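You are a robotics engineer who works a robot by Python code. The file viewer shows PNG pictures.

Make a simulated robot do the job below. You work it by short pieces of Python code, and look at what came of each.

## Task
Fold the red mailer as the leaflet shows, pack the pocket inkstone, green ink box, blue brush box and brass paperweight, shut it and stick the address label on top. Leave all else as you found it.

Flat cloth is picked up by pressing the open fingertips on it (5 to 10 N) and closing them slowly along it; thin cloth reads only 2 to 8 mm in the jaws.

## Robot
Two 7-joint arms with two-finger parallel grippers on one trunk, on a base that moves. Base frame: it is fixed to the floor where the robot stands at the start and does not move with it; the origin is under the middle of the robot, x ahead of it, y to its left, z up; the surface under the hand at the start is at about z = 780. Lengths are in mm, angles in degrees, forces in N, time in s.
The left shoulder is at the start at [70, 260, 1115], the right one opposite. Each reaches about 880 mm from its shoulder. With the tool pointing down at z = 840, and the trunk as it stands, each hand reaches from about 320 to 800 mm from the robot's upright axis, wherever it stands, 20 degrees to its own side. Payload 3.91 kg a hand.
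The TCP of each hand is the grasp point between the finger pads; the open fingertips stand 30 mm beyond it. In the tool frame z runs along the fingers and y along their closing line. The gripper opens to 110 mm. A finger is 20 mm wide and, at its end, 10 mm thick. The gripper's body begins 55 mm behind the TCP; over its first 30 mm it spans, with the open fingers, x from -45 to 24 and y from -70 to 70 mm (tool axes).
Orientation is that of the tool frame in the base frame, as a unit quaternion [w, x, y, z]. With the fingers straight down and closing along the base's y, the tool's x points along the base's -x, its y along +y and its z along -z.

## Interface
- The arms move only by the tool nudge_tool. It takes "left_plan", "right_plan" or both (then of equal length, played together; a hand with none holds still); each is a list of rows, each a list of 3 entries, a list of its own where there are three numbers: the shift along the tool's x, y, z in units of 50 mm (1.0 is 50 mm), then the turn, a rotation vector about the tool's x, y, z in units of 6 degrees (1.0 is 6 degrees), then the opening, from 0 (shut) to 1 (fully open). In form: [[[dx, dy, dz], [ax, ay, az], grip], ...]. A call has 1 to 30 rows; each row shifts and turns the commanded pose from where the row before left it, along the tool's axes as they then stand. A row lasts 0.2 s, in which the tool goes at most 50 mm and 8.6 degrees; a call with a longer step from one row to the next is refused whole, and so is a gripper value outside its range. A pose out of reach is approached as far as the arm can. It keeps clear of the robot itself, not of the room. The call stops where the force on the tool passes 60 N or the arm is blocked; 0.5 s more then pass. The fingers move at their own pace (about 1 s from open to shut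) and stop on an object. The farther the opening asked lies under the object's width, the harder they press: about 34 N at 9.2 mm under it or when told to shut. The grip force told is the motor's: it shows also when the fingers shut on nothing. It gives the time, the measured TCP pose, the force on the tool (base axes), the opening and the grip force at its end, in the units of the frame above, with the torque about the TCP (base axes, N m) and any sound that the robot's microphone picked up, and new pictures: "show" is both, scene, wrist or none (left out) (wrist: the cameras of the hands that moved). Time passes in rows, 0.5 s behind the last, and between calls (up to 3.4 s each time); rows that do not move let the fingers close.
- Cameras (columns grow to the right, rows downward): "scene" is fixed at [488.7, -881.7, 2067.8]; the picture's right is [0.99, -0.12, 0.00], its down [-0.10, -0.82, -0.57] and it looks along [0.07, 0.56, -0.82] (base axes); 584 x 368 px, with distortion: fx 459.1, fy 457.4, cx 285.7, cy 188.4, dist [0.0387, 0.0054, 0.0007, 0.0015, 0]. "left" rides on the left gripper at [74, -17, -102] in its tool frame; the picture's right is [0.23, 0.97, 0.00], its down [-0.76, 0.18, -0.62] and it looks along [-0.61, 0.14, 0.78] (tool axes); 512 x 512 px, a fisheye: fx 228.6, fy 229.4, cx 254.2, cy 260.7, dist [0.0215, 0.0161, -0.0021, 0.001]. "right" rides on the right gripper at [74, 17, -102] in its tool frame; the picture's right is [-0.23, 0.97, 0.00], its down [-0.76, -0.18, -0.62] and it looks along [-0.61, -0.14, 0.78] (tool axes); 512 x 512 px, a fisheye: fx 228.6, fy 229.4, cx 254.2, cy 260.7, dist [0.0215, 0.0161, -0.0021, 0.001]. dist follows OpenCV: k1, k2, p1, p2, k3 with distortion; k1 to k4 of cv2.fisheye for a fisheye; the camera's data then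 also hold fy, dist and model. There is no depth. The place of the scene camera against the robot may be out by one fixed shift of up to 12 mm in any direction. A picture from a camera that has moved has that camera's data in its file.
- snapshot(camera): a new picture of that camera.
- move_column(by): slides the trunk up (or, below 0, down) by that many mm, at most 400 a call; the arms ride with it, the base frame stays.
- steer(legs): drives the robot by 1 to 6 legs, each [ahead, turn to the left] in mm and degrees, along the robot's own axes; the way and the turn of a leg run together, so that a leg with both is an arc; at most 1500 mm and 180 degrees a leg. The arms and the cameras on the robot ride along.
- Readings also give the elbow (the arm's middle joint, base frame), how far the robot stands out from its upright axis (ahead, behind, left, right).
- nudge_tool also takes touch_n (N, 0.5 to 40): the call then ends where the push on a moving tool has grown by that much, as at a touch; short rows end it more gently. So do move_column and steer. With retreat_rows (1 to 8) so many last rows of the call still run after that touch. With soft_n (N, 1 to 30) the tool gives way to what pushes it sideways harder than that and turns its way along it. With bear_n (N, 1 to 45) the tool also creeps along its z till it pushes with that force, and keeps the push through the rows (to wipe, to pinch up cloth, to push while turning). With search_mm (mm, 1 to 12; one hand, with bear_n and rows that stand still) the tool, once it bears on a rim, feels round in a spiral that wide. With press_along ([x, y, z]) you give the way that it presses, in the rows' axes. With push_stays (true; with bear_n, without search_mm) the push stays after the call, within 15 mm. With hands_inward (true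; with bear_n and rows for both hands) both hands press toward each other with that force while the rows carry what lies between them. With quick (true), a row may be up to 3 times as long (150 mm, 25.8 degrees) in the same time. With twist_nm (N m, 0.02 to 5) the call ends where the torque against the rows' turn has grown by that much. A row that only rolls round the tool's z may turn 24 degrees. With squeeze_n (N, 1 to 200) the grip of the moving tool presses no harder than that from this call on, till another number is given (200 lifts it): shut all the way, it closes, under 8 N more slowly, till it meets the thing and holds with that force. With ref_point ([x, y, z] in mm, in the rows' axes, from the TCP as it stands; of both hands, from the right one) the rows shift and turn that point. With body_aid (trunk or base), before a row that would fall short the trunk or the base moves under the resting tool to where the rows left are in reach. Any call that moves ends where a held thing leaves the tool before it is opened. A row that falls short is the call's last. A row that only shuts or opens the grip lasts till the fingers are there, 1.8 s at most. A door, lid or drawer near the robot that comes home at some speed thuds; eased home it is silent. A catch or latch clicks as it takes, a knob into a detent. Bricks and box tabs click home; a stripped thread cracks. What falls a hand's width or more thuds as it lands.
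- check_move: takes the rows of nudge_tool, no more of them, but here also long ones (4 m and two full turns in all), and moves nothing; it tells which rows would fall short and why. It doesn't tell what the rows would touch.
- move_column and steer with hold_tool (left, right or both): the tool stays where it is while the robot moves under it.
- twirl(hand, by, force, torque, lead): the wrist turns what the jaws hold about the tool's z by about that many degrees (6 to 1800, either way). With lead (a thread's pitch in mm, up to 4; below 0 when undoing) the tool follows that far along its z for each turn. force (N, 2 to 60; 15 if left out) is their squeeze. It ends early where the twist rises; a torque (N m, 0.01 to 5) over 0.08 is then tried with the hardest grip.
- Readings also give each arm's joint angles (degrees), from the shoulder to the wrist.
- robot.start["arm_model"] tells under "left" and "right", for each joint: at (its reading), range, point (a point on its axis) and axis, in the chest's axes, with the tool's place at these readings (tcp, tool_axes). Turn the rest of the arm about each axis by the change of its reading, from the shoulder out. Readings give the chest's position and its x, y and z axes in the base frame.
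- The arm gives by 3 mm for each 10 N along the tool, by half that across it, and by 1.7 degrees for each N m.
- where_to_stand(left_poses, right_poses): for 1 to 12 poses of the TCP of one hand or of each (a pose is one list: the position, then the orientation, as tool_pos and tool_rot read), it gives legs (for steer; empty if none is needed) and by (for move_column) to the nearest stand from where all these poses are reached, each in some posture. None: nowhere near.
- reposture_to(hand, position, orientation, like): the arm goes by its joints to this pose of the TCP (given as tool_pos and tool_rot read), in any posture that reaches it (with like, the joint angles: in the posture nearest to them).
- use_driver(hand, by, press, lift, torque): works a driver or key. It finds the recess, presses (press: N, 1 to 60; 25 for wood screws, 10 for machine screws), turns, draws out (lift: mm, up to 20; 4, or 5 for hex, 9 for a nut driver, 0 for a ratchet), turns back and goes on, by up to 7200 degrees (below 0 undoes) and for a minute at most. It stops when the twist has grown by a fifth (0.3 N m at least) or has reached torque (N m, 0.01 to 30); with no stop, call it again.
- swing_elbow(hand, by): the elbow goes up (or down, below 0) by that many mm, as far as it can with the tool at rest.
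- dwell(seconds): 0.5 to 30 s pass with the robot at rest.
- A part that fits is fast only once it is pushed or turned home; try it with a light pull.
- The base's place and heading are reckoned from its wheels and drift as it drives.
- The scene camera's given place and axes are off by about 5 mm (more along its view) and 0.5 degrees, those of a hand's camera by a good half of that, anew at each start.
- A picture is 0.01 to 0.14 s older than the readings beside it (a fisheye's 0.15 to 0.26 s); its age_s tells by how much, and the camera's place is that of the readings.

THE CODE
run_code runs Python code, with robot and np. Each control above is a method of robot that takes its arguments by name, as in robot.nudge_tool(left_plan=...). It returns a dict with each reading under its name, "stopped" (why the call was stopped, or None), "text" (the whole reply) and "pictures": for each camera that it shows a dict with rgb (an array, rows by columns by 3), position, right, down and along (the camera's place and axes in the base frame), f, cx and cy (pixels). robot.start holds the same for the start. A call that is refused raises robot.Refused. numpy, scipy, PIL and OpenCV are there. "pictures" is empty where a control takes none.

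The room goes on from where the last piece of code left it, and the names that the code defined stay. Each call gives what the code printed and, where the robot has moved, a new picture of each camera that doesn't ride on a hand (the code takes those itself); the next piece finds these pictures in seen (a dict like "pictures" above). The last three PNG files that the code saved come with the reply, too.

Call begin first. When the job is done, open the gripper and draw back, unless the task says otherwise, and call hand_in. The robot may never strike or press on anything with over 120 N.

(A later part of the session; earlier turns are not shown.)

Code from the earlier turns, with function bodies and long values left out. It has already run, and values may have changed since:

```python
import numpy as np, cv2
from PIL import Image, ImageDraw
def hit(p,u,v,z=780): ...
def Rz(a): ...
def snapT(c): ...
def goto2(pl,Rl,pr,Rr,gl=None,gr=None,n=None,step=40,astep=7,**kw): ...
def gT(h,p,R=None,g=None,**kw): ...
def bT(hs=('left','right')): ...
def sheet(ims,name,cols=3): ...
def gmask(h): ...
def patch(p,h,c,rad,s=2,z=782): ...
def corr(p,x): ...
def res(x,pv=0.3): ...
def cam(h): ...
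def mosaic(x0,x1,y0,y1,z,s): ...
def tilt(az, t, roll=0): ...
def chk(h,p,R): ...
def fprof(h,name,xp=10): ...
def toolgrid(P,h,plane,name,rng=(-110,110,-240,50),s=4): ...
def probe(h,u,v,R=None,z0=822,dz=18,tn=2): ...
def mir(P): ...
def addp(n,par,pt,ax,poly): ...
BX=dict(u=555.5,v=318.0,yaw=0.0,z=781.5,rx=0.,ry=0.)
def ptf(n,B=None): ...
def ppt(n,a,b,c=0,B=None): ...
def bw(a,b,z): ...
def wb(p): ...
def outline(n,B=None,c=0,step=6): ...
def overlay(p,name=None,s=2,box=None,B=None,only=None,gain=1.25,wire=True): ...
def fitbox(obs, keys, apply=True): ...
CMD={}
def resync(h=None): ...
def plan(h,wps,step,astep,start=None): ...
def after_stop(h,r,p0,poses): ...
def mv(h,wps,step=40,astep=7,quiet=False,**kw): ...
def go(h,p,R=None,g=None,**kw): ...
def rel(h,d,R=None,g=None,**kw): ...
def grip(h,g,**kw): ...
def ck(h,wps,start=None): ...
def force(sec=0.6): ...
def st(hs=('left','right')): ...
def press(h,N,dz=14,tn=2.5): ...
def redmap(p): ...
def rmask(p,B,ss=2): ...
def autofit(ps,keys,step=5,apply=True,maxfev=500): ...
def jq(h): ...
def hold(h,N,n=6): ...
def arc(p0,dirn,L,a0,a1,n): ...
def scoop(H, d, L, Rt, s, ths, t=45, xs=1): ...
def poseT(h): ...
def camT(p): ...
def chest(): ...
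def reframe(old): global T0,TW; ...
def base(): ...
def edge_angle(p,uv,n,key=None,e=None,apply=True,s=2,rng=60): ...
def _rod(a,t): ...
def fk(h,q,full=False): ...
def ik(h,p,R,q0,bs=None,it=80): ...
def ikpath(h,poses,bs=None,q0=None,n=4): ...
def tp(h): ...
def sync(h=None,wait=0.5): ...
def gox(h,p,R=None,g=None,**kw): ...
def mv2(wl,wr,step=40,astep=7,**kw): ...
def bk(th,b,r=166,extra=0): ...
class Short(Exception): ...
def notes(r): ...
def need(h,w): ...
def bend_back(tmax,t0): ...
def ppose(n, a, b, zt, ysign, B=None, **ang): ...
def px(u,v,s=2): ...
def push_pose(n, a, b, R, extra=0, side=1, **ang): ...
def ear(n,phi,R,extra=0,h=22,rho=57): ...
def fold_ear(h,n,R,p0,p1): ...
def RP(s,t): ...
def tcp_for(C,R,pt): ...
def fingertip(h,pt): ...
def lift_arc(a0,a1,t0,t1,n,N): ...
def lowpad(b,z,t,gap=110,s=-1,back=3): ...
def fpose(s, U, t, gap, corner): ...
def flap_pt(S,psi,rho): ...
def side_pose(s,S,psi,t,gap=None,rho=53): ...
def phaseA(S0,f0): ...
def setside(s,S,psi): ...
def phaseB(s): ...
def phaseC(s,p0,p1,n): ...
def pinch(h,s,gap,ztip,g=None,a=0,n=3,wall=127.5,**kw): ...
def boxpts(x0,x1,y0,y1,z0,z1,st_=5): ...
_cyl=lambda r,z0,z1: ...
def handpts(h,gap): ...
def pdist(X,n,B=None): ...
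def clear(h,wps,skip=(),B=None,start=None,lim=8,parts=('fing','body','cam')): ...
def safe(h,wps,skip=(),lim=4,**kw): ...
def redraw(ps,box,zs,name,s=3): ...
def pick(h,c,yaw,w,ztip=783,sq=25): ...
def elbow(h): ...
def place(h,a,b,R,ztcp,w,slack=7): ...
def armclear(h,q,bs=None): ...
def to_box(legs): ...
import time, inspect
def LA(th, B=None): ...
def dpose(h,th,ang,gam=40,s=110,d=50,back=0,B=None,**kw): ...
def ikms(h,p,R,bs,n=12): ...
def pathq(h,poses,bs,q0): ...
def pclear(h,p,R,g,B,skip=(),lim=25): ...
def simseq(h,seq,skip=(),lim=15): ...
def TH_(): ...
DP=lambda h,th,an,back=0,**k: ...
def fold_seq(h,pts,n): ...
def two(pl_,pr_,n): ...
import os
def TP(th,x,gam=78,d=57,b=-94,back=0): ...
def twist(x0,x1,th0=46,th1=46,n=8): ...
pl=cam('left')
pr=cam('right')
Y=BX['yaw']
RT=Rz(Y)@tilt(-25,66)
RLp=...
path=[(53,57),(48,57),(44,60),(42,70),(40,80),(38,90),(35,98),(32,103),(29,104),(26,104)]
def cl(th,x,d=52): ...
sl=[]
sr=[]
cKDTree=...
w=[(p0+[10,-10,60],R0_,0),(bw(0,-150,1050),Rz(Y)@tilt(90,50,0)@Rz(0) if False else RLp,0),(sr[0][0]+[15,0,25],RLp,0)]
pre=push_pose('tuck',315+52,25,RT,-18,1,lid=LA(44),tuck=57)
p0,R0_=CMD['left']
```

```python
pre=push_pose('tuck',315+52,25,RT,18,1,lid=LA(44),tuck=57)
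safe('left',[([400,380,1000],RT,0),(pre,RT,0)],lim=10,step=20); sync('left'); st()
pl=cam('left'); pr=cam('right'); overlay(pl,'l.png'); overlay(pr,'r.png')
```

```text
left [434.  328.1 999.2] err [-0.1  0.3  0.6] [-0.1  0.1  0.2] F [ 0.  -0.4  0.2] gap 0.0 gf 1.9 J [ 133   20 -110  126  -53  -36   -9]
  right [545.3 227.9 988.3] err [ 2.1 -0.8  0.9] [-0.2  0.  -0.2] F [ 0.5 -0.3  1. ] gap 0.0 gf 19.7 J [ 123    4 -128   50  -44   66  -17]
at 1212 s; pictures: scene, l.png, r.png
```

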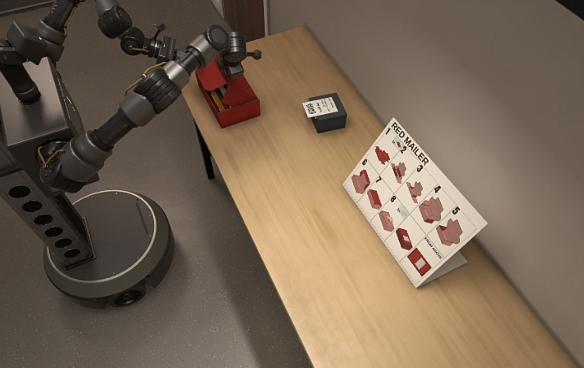

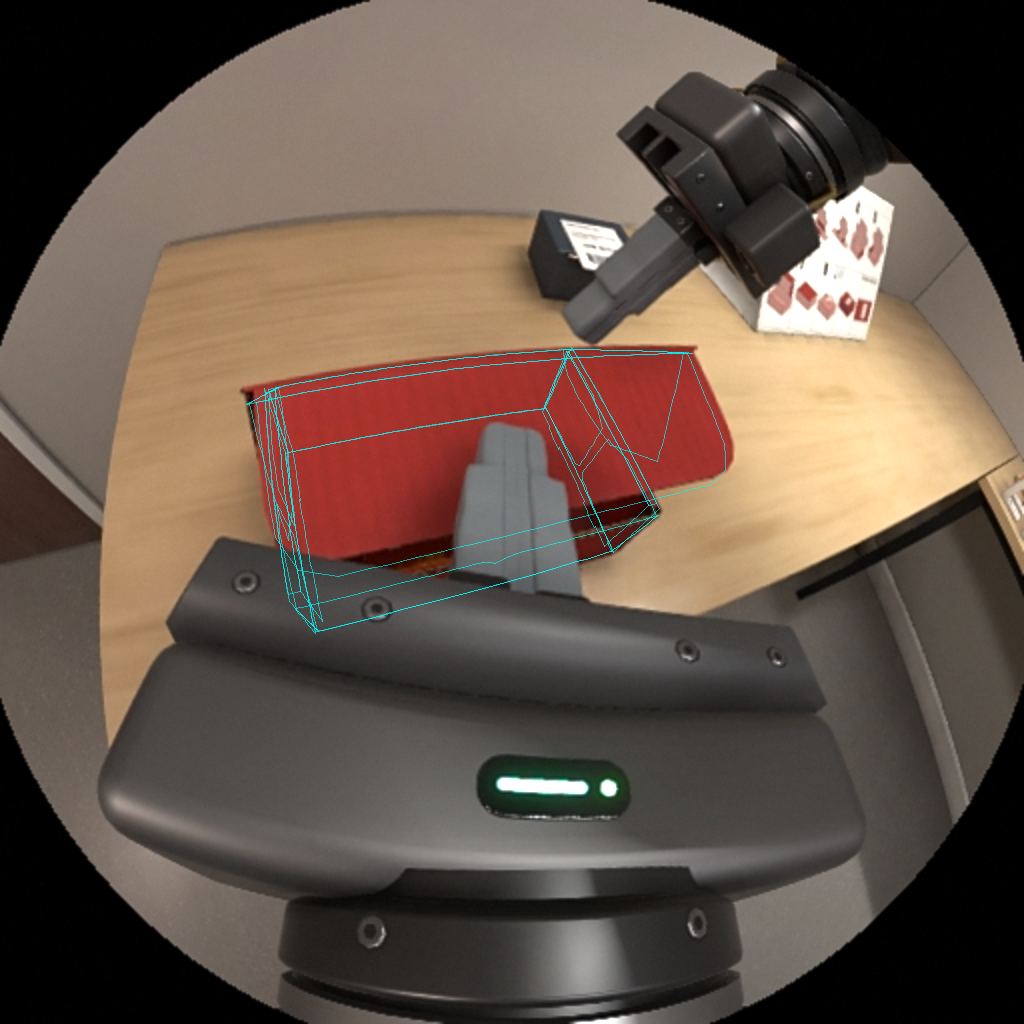

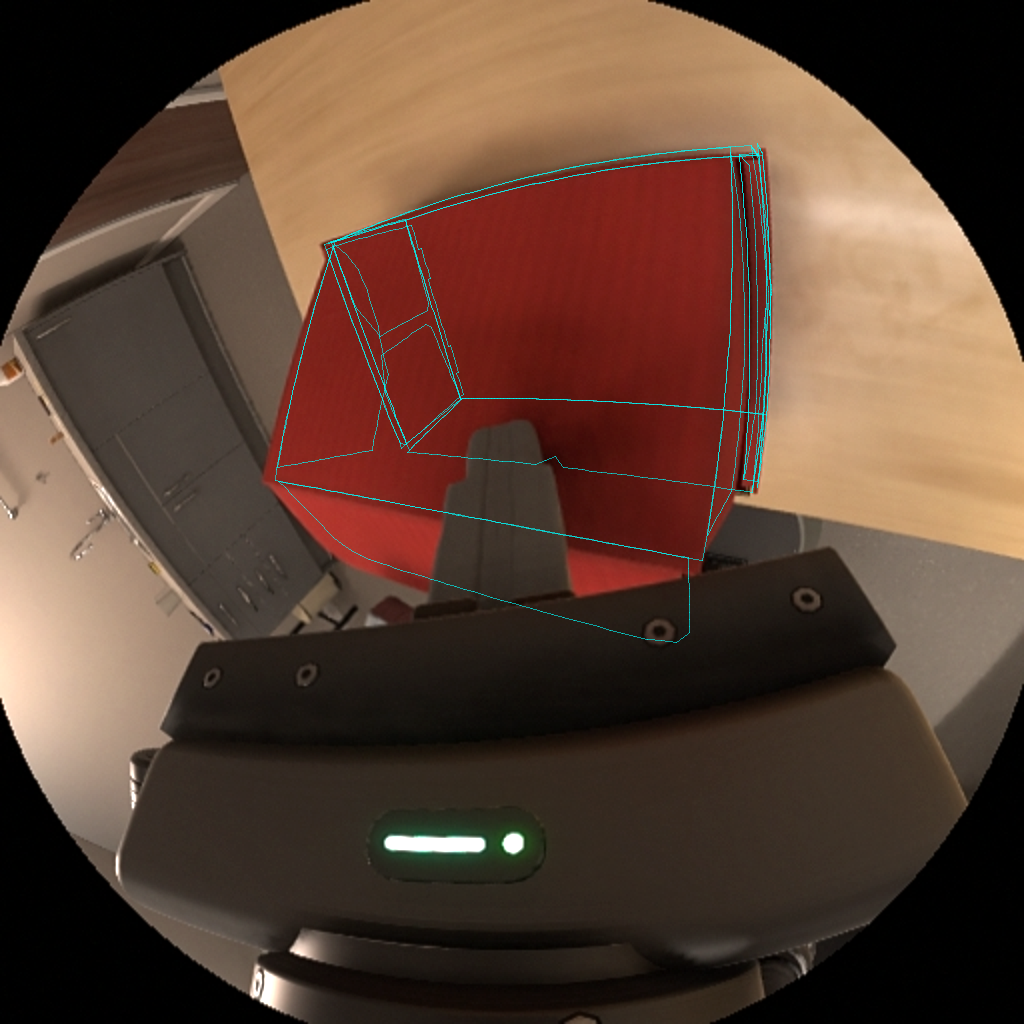

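```python
def both(pts,n=4,d=52):
    L_=[];R_=[]
    for (t0,x0),(t1,x1) in zip(pts[:-1],pts[1:]):
        for f in np.arange(1,n+1)/n:
            a,b=cl(t0+(t1-t0)*f,x0+(x1-x0)*f,d); L_.append((a,RT,0,1)); R_.append((b,RLp,0,1))
    mv2(L_,R_); F=force(.7); BX.update(lid=LA(pts[-1][0]),tuck=pts[-1][1]); print(pts[-1],np.round(F['left'],1),np.round(F['right'],1))
mv('left',[(cl(44,57)[0],RT)],step=5)
both([(44,57),(42,70),(40,80)]); both([(40,80),(38,90),(35,98),(33,102)])
pl=cam('left'); pr=cam('right'); overlay(pl,'l.png'); overlay(pr,'r.png'); overlay(pl,'l2.png',wire=False)
```

```text
(40, 80) [-1.5  2.2  2.3] [ 0.1 -0.1  0. ]
(33, 102) [-1.9 -0.   1.8] [-0.1 -0.1  0.2]
at 1220 s; pictures: scene, l.png, r.png, l2.png
```

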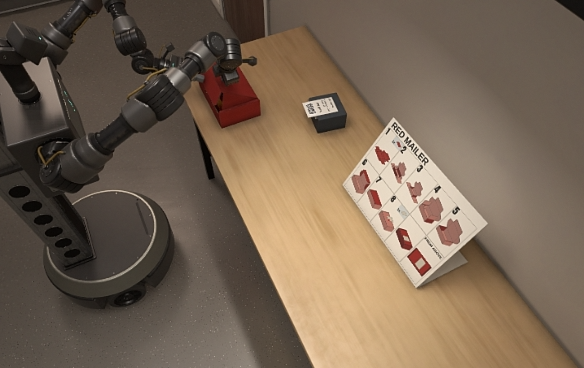

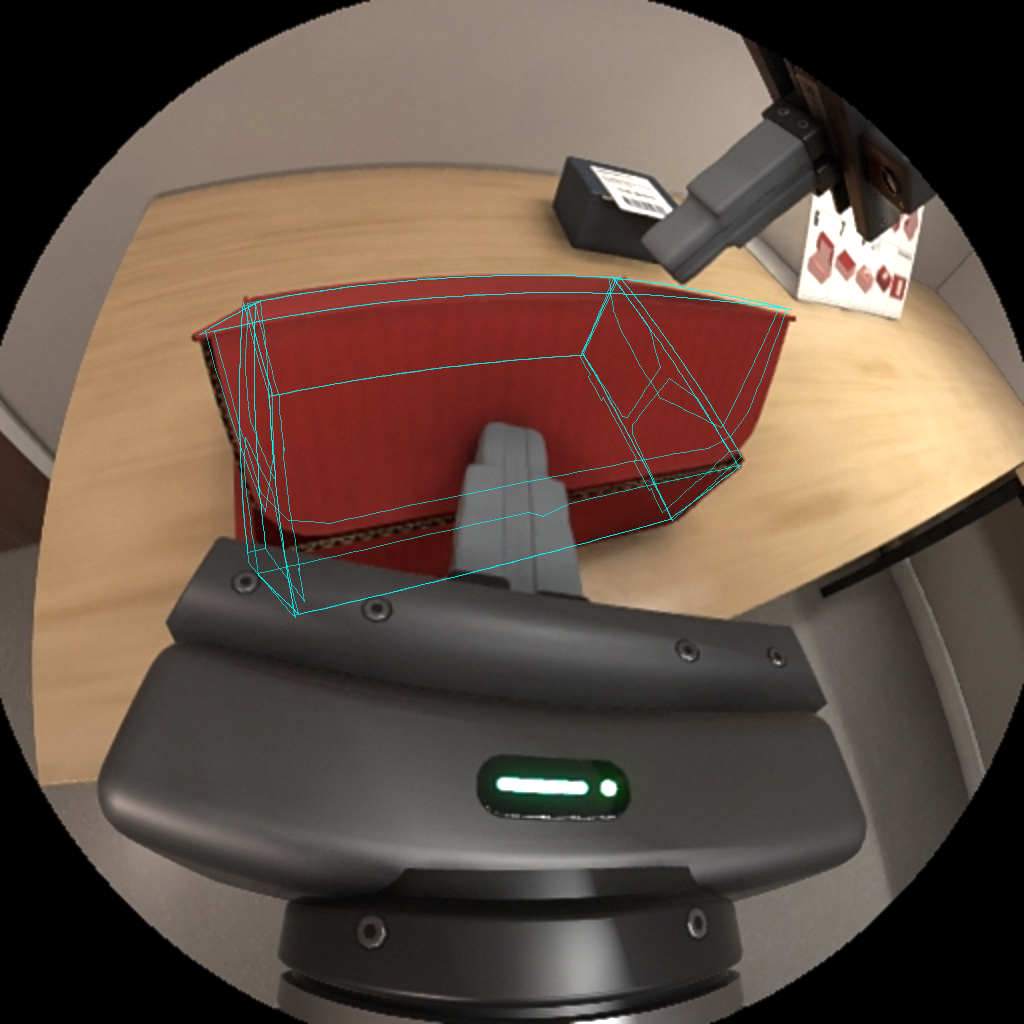

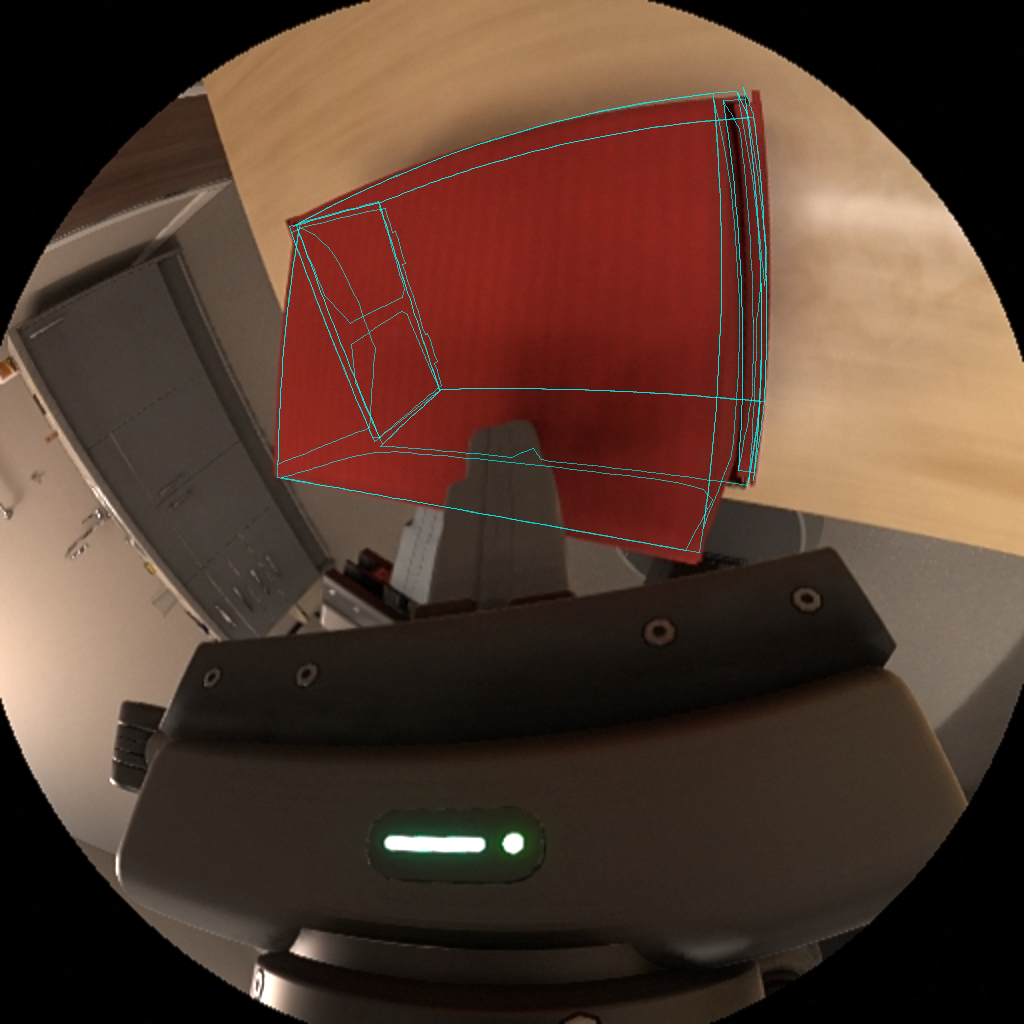

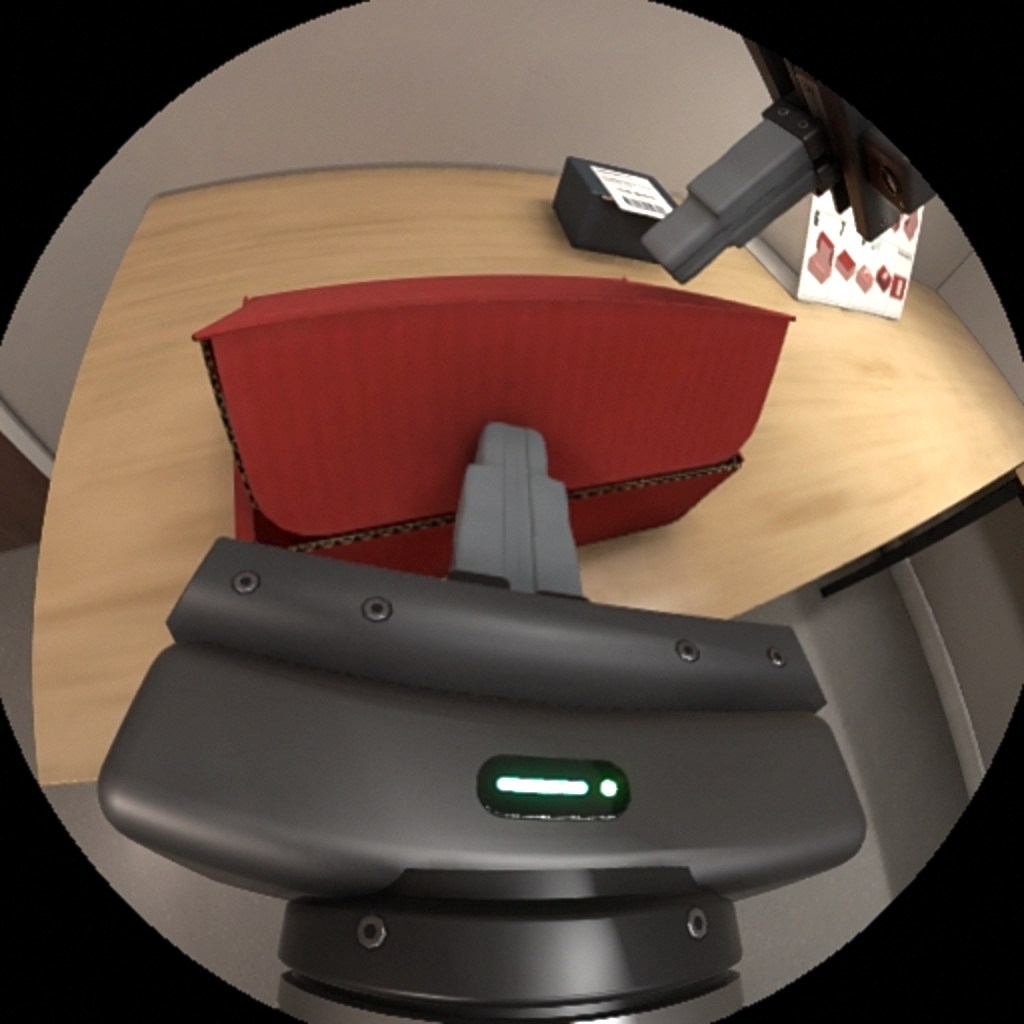

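```python
im=Image.new('RGB',(1400,700))
overlay(pl,'t.png',s=6,box=(105,205,235,305),wire=False,gain=2); im.paste(Image.open('t.png').convert('RGB'),(0,0))
overlay(pl,'t.png',s=6,box=(280,180,385,280),wire=False,gain=2); im.paste(Image.open('t.png').convert('RGB'),(780,0)); os.remove('t.png'); im.save('z.png')
B0=dict(BX); autofit([pl,pr],['u','v','yaw','lid','tuck','F','B'],step=2); print(TH_()); overlay(pl,'l.png')
print(np.round(wb(ppt('tuck',390.5,0,-1.5)),1), wb(ppt('F',-159.5,40,1.5)))
print(np.round(wb(tp('left')[0]+30*RT[:,2]),1))
```

```text
fit {'u': 548.9, 'v': 293.4, 'yaw': -0.3, 'lid': 56.7, 'tuck': 100.4, 'F': 89.9, 'B': 91.0} cost 1694 -> 631
32.32326681736147
[-83.   -0.  875.9] [-77.59502844  40.         862.00171461]
[-78.8  24.1 900.7]
at 1220 s; pictures: z.png, l.png
```

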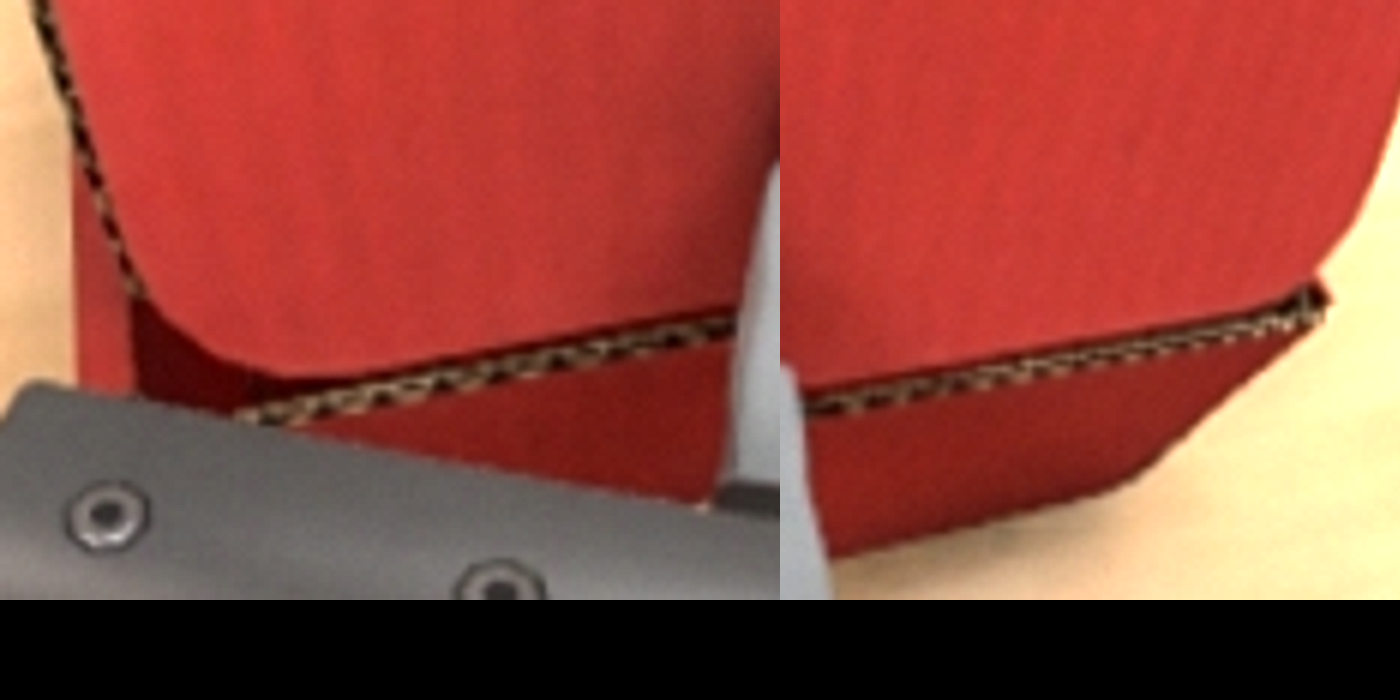

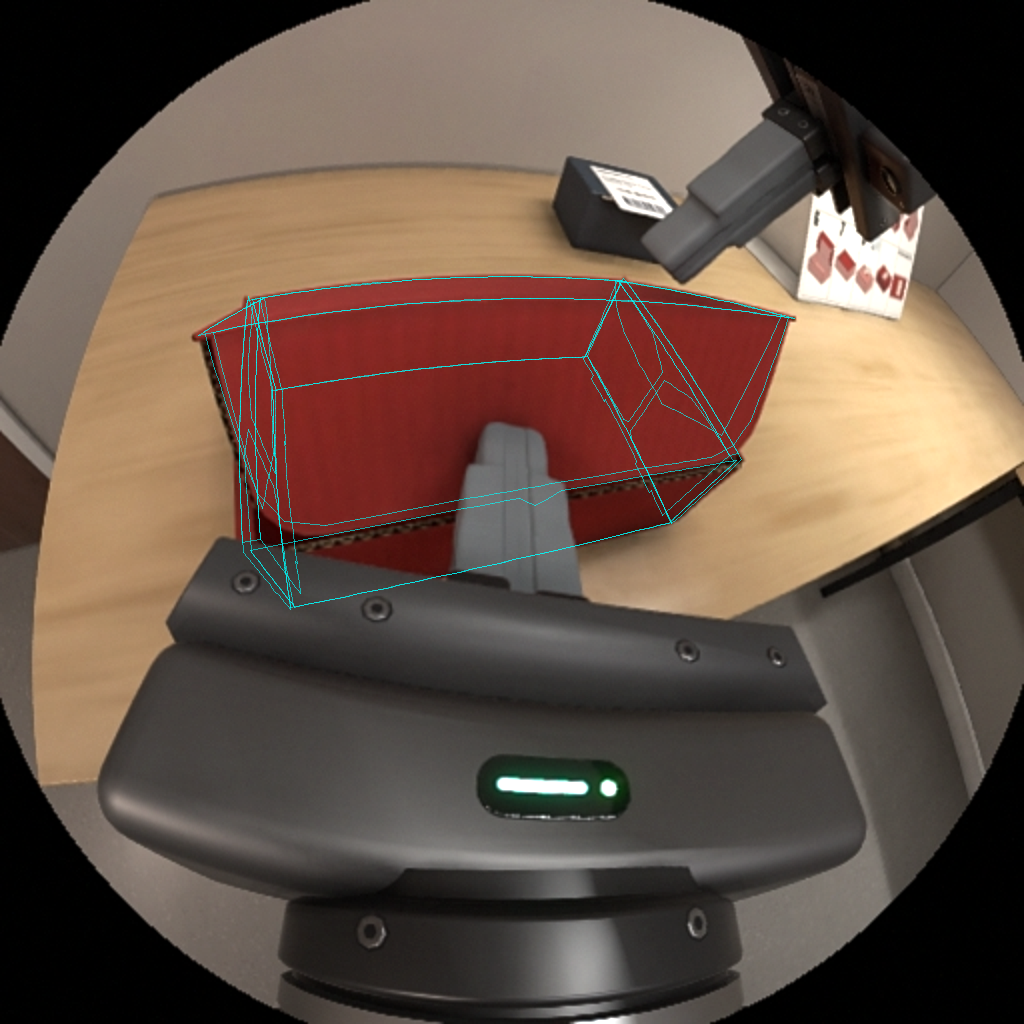

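```python
rel('left',[9,0,0.5],step=2); F=force(.7); print(np.round(F['left'],1),np.round(F['right'],1))
pl2=cam('left'); pr2=cam('right')
autofit([pl2,pr2],['u','v','yaw','lid','tuck'],step=2); print(TH_()); overlay(pl2,'l.png'); overlay(pr2,'r.png')
print(np.round(wb(ppt('tuck',390.5,0,-1.5)),1), wb(ppt('F',-159.5,40,1.5)))
def zz(p):
    im=Image.new('RGB',(1400,600))
    overlay(p,'t.png',s=6,box=(105,205,235,305),wire=False,gain=2); im.paste(Image.open('t.png').convert('RGB'),(0,0))
    overlay(p,'t.png',s=6,box=(280,180,385,280),wire=False,gain=2); im.paste(Image.open('t.png').convert('RGB'),(780,0)); os.remove('t.png'); im.save('z.png')
zz(pl2)
```

```text
[-3.   0.2  1.2] [0.3 0.3 0.2]
fit {'u': 553.5, 'v': 291.5, 'yaw': -1.3, 'lid': 55.9, 'tuck': 101.0} cost 3142 -> 923
33.0568337035246
[-82.1   0.  877.6] [-77.59502844  40.         862.00171461]
at 1222 s; pictures: scene, l.png, r.png, z.png
```

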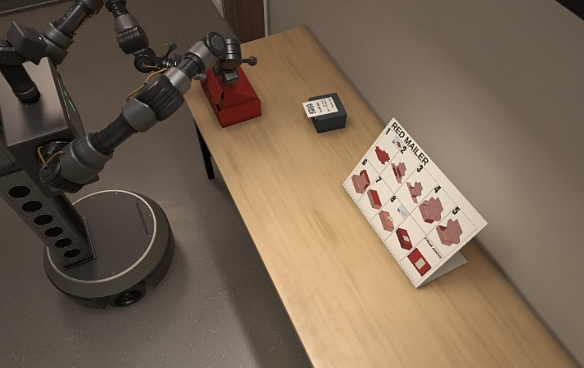

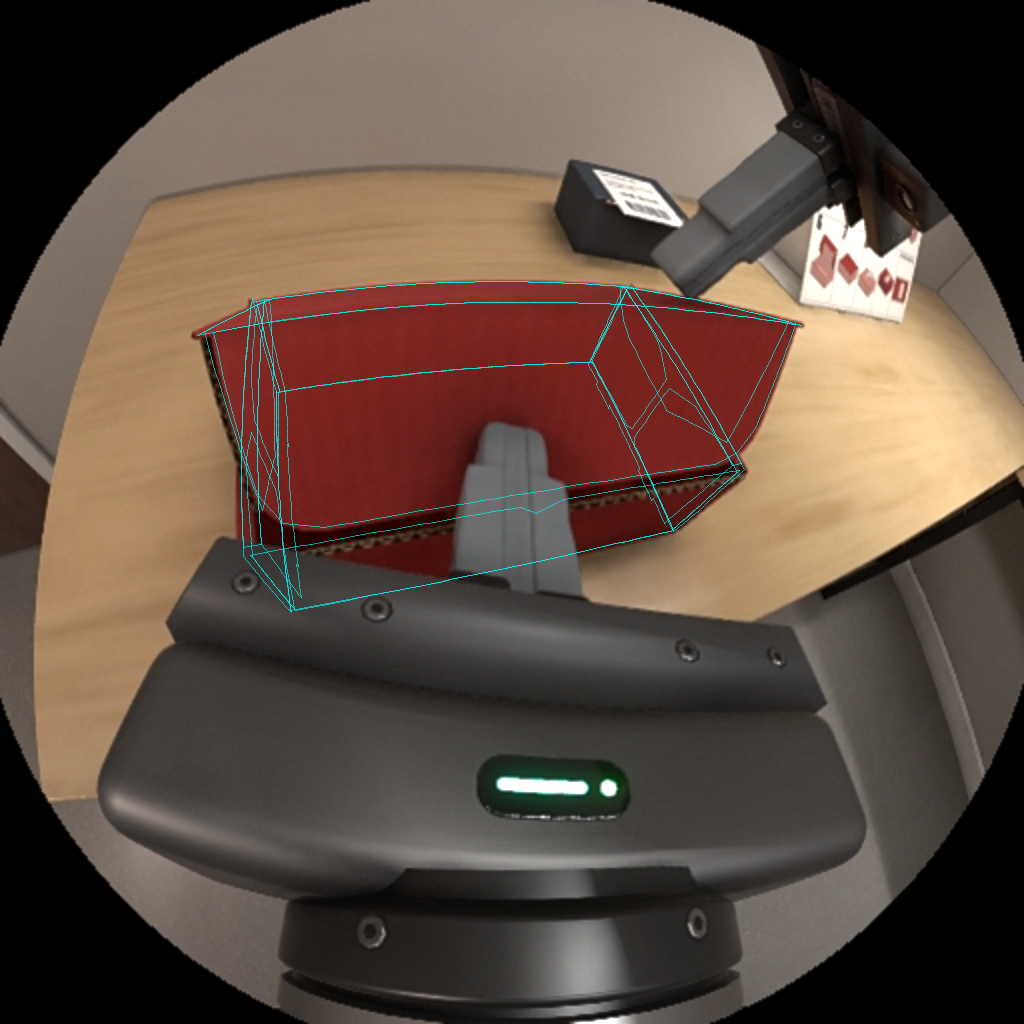

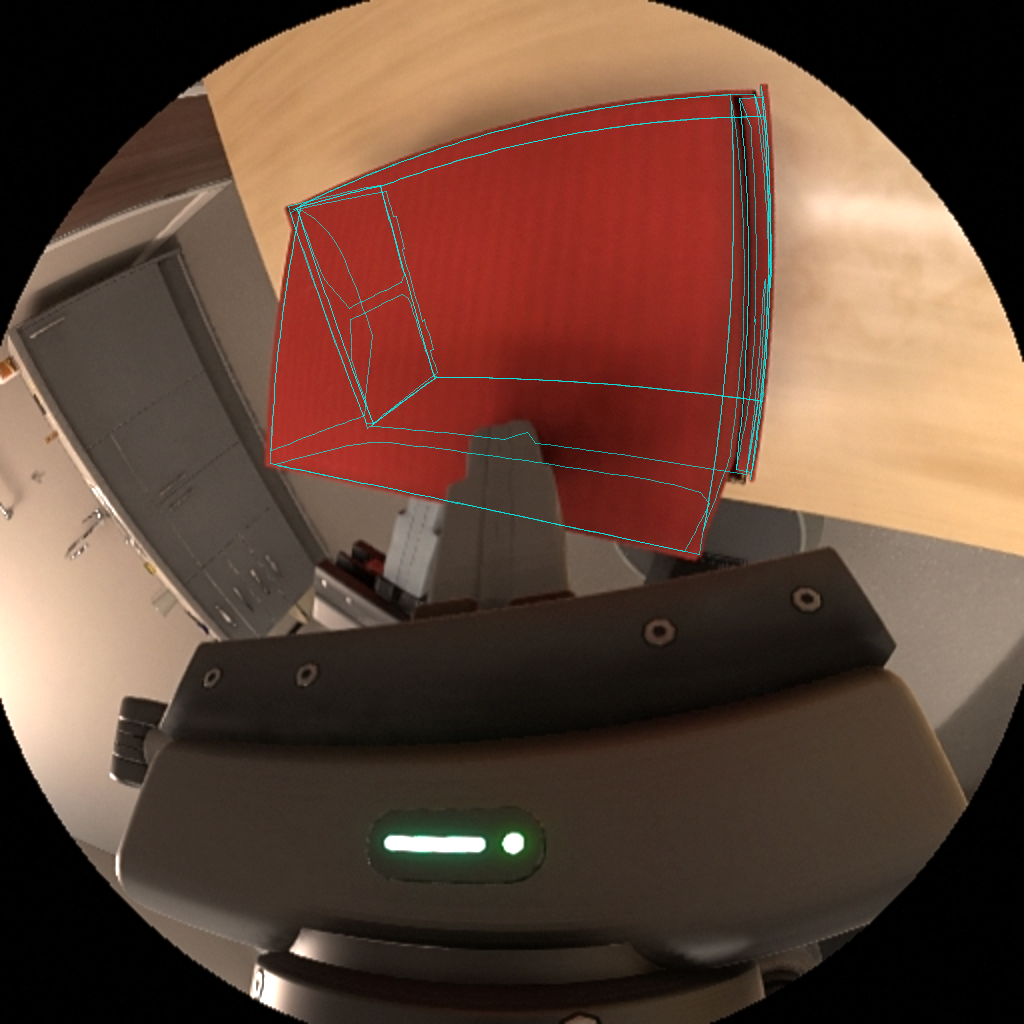

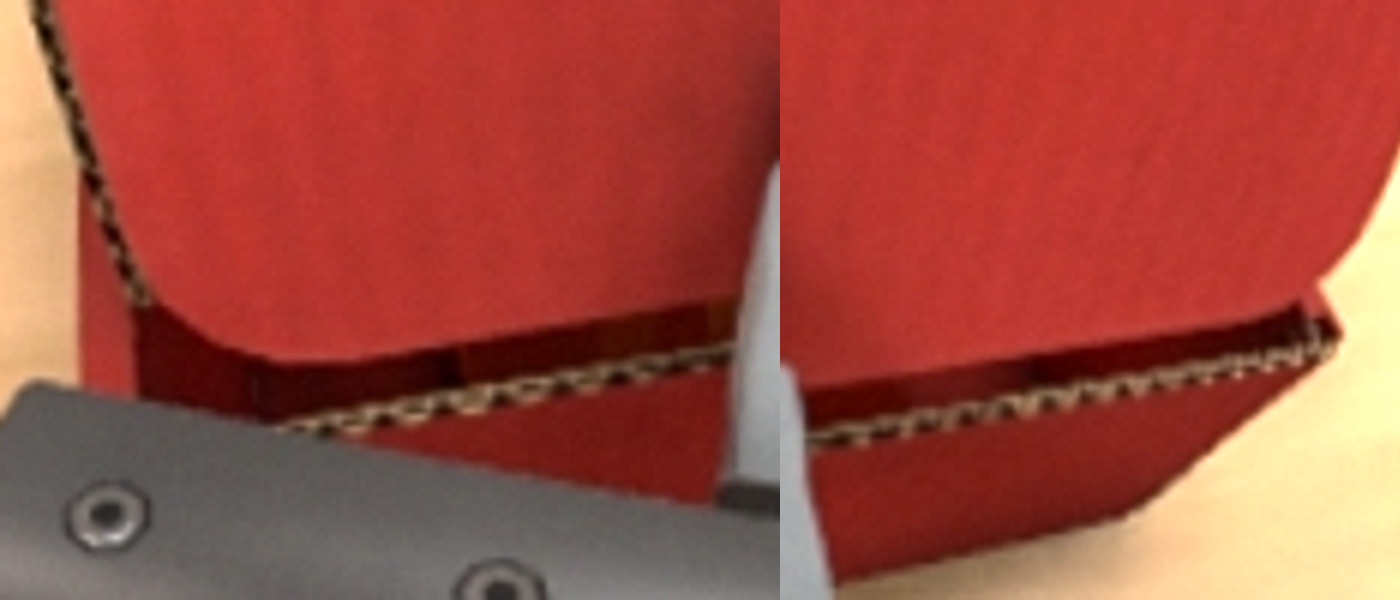

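```python
def gap(p,wallpx,tippx):
    for q in wallpx: print('wall',np.round(wb(hit(p,(np.array(q)/2-0.5),862)),1))
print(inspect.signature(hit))
BX['F']=86.5; Y=BX['yaw']; th=TH_()
RLp=Rz(Y)@tilt(90,30,90)
if RLp[0,0]<0: RLp=Rz(Y)@tilt(90,30,-90)
p1=push_pose('lid',160+75,15,RLp,12,1); p2=push_pose('lid',160+75,15,RLp,0,1)
w=[(CMD['right'][0]+[5,0,10],RLp),(p1,RLp),(p2,RLp)]
print(clear('right',w,lim=10),ck('right',w)); print(pathq('right',[(p2,RLp)],base(),jq('right')))
HL=np.vstack(list(handpts('left',0).values()))@CMD['left'][1].T+CMD['left'][0]; HR=np.vstack(list(handpts('right',0).values()))@RLp.T+p2; print(cKDTree(HL).query(HR)[0].min())
```

```text
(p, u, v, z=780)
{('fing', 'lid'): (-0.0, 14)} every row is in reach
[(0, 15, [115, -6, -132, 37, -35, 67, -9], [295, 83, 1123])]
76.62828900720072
at 1222 s; pictures: scene
```

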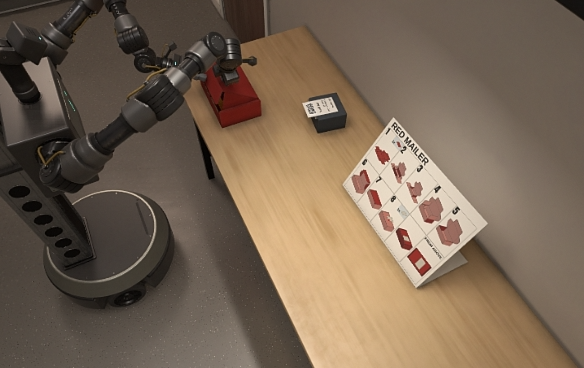

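```python
mv('right',w[:2],step=12); sync('right')
nn=-ptf('lid')[0][:,2]; print(np.round(nn,2))
r=go('right',p2-3*nn,RLp,step=1.5,touch_n=1.8,quiet=True); F=force(.7); print(r['stopped'],np.round(F['left'],1),np.round(F['right'],1),np.round((tp('right')[0]-p2)@nn,1))
rel('left',[6,0,0],step=1.5); F=force(.7); print(np.round(F['left'],1),np.round(F['right'],1))
pl2=cam('left'); pr2=cam('right')
autofit([pl2,pr2],['u','v','yaw','lid','tuck','B'],step=2); print(TH_()); overlay(pl2,'l.png'); overlay(pr2,'r.png'); zz(pl2)
print(np.round(wb(ppt('tuck',390.5,0,-1.5)),1), wb(ppt('F',-159.5,40,1.5)))
```

```text
[ 0.55 -0.01  0.84]
stopped in row 11 (right hand): the force on the tool changed by as much as was asked; the commanded pose now lies on the row's line, as far along as the tool got [-1.7 -0.6  1.3] [0.4 0.  0.4] -0.1
[-3.9 -1.1  0.9] [1.3 0.8 1.1]
fit {'u': 554.2, 'v': 292.3, 'yaw': -1.5, 'lid': 55.4, 'tuck': 102.7, 'B': 90.7} cost 1455 -> 918
33.88561092154167
[-79.3  -0.  879.1] [-82.41720523  40.         861.94142408]
at 1230 s; pictures: scene, l.png, r.png, z.png
```

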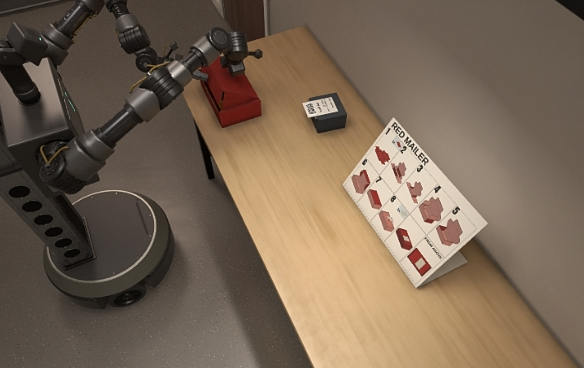

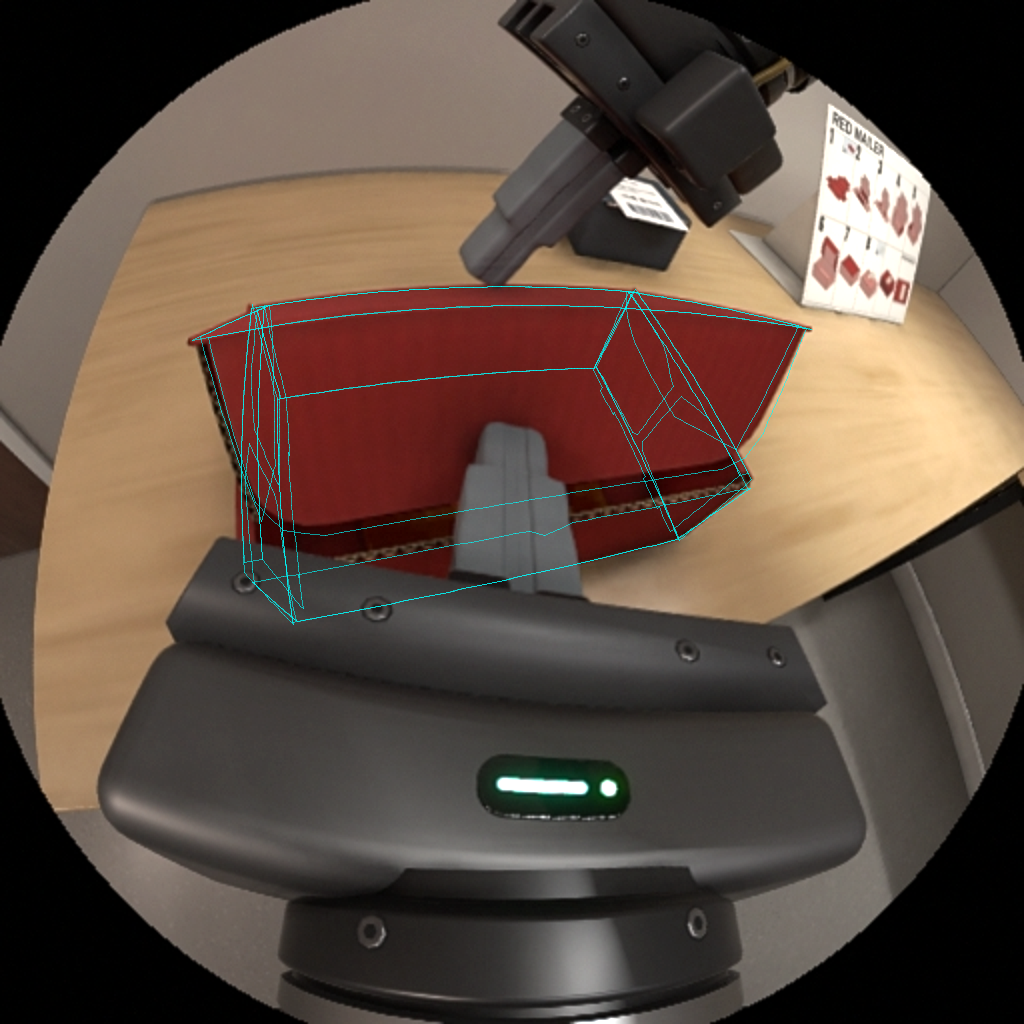

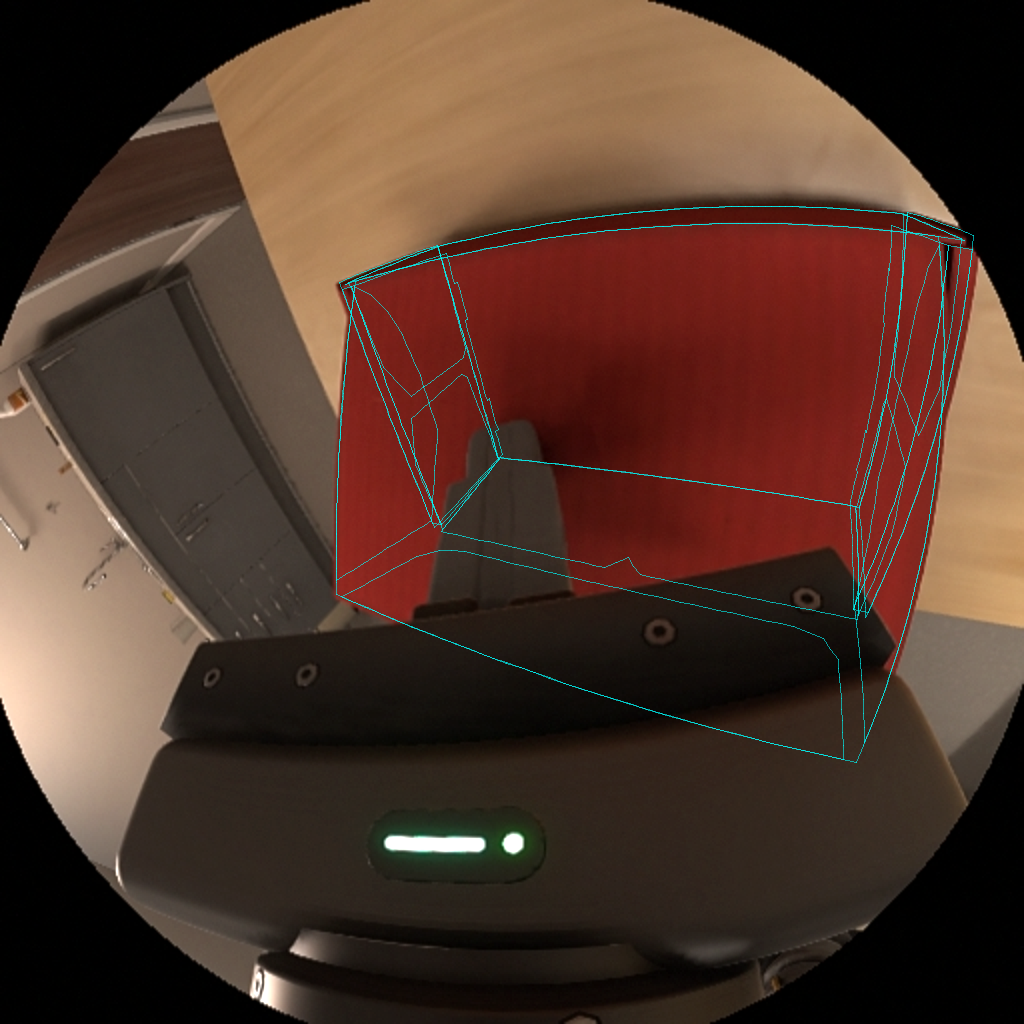

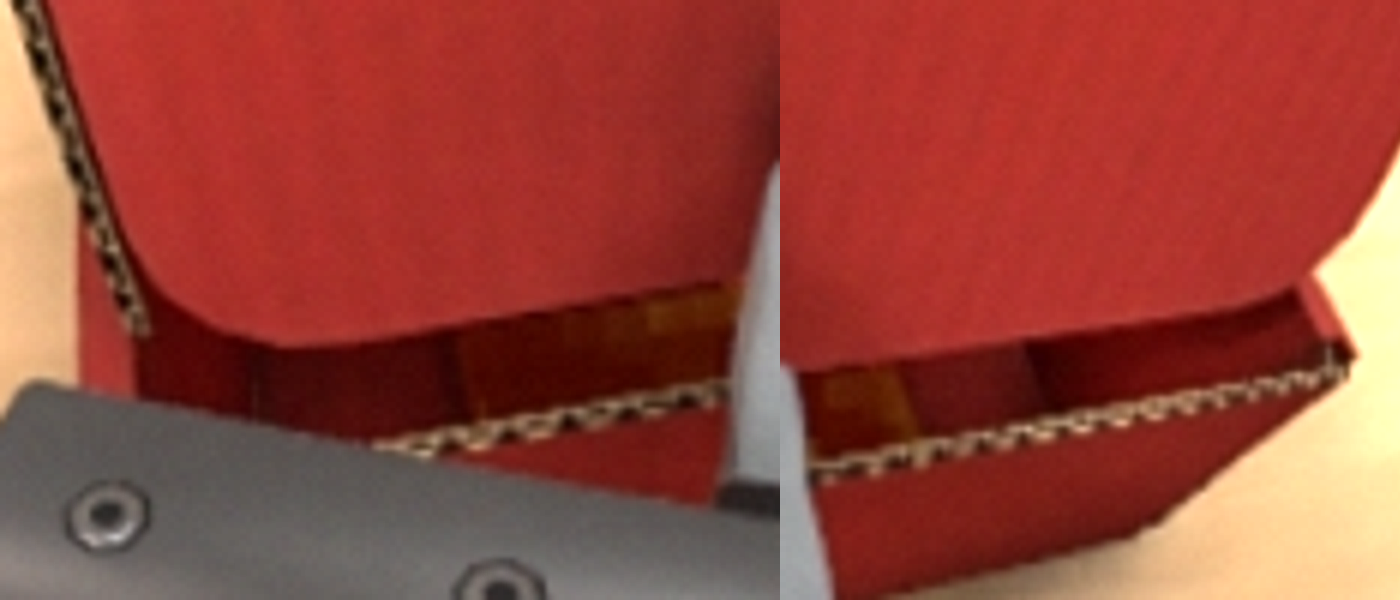

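```python
th0=TH_(); x0=106; BX['tuck']=x0
def cl2(th,x): return push_pose('tuck',315+52,25,RT,0,1,lid=LA(th),tuck=x), push_pose('lid',160+75,15,RLp,0,1,lid=LA(th))
a0,b0=cl2(th0,x0); oL=CMD['left'][0]-a0; oR=CMD['right'][0]-b0; print(np.round(oL,1),np.round(oR,1))
def both2(pts,n=4):
    L_=[];R_=[]
    for (t0,x0),(t1,x1) in zip(pts[:-1],pts[1:]):
        for f in np.arange(1,n+1)/n:
            a,b=cl2(t0+(t1-t0)*f,x0+(x1-x0)*f); L_.append((a+oL,RT,0,1)); R_.append((b+oR,RLp,0,1))
    print(pclear('left',L_[-1][0],RT,0,dict(BX,lid=LA(pts[-1][0]),tuck=pts[-1][1]),lim=15))
    mv2(L_,R_); F=force(.7); BX.update(lid=LA(pts[-1][0]),tuck=pts[-1][1]); print(pts[-1],np.round(F['left'],1),np.round(F['right'],1))
both2([(th0,x0),(30,106),(27,105.5)],5)
pl2=cam('left'); overlay(pl2,'l.png'); zz(pl2)
```

```text
[ 4.7 -2.1 -0.3] [-1.1 -1.   0.1]
{('fing', 'F'): 11.1, ('fing', 'tuck'): -1.4}
(27, 105.5) [-3.1  0.2  1.4] [ 1.8 -0.3  0.7]
at 1233 s; pictures: scene, l.png, z.png
```

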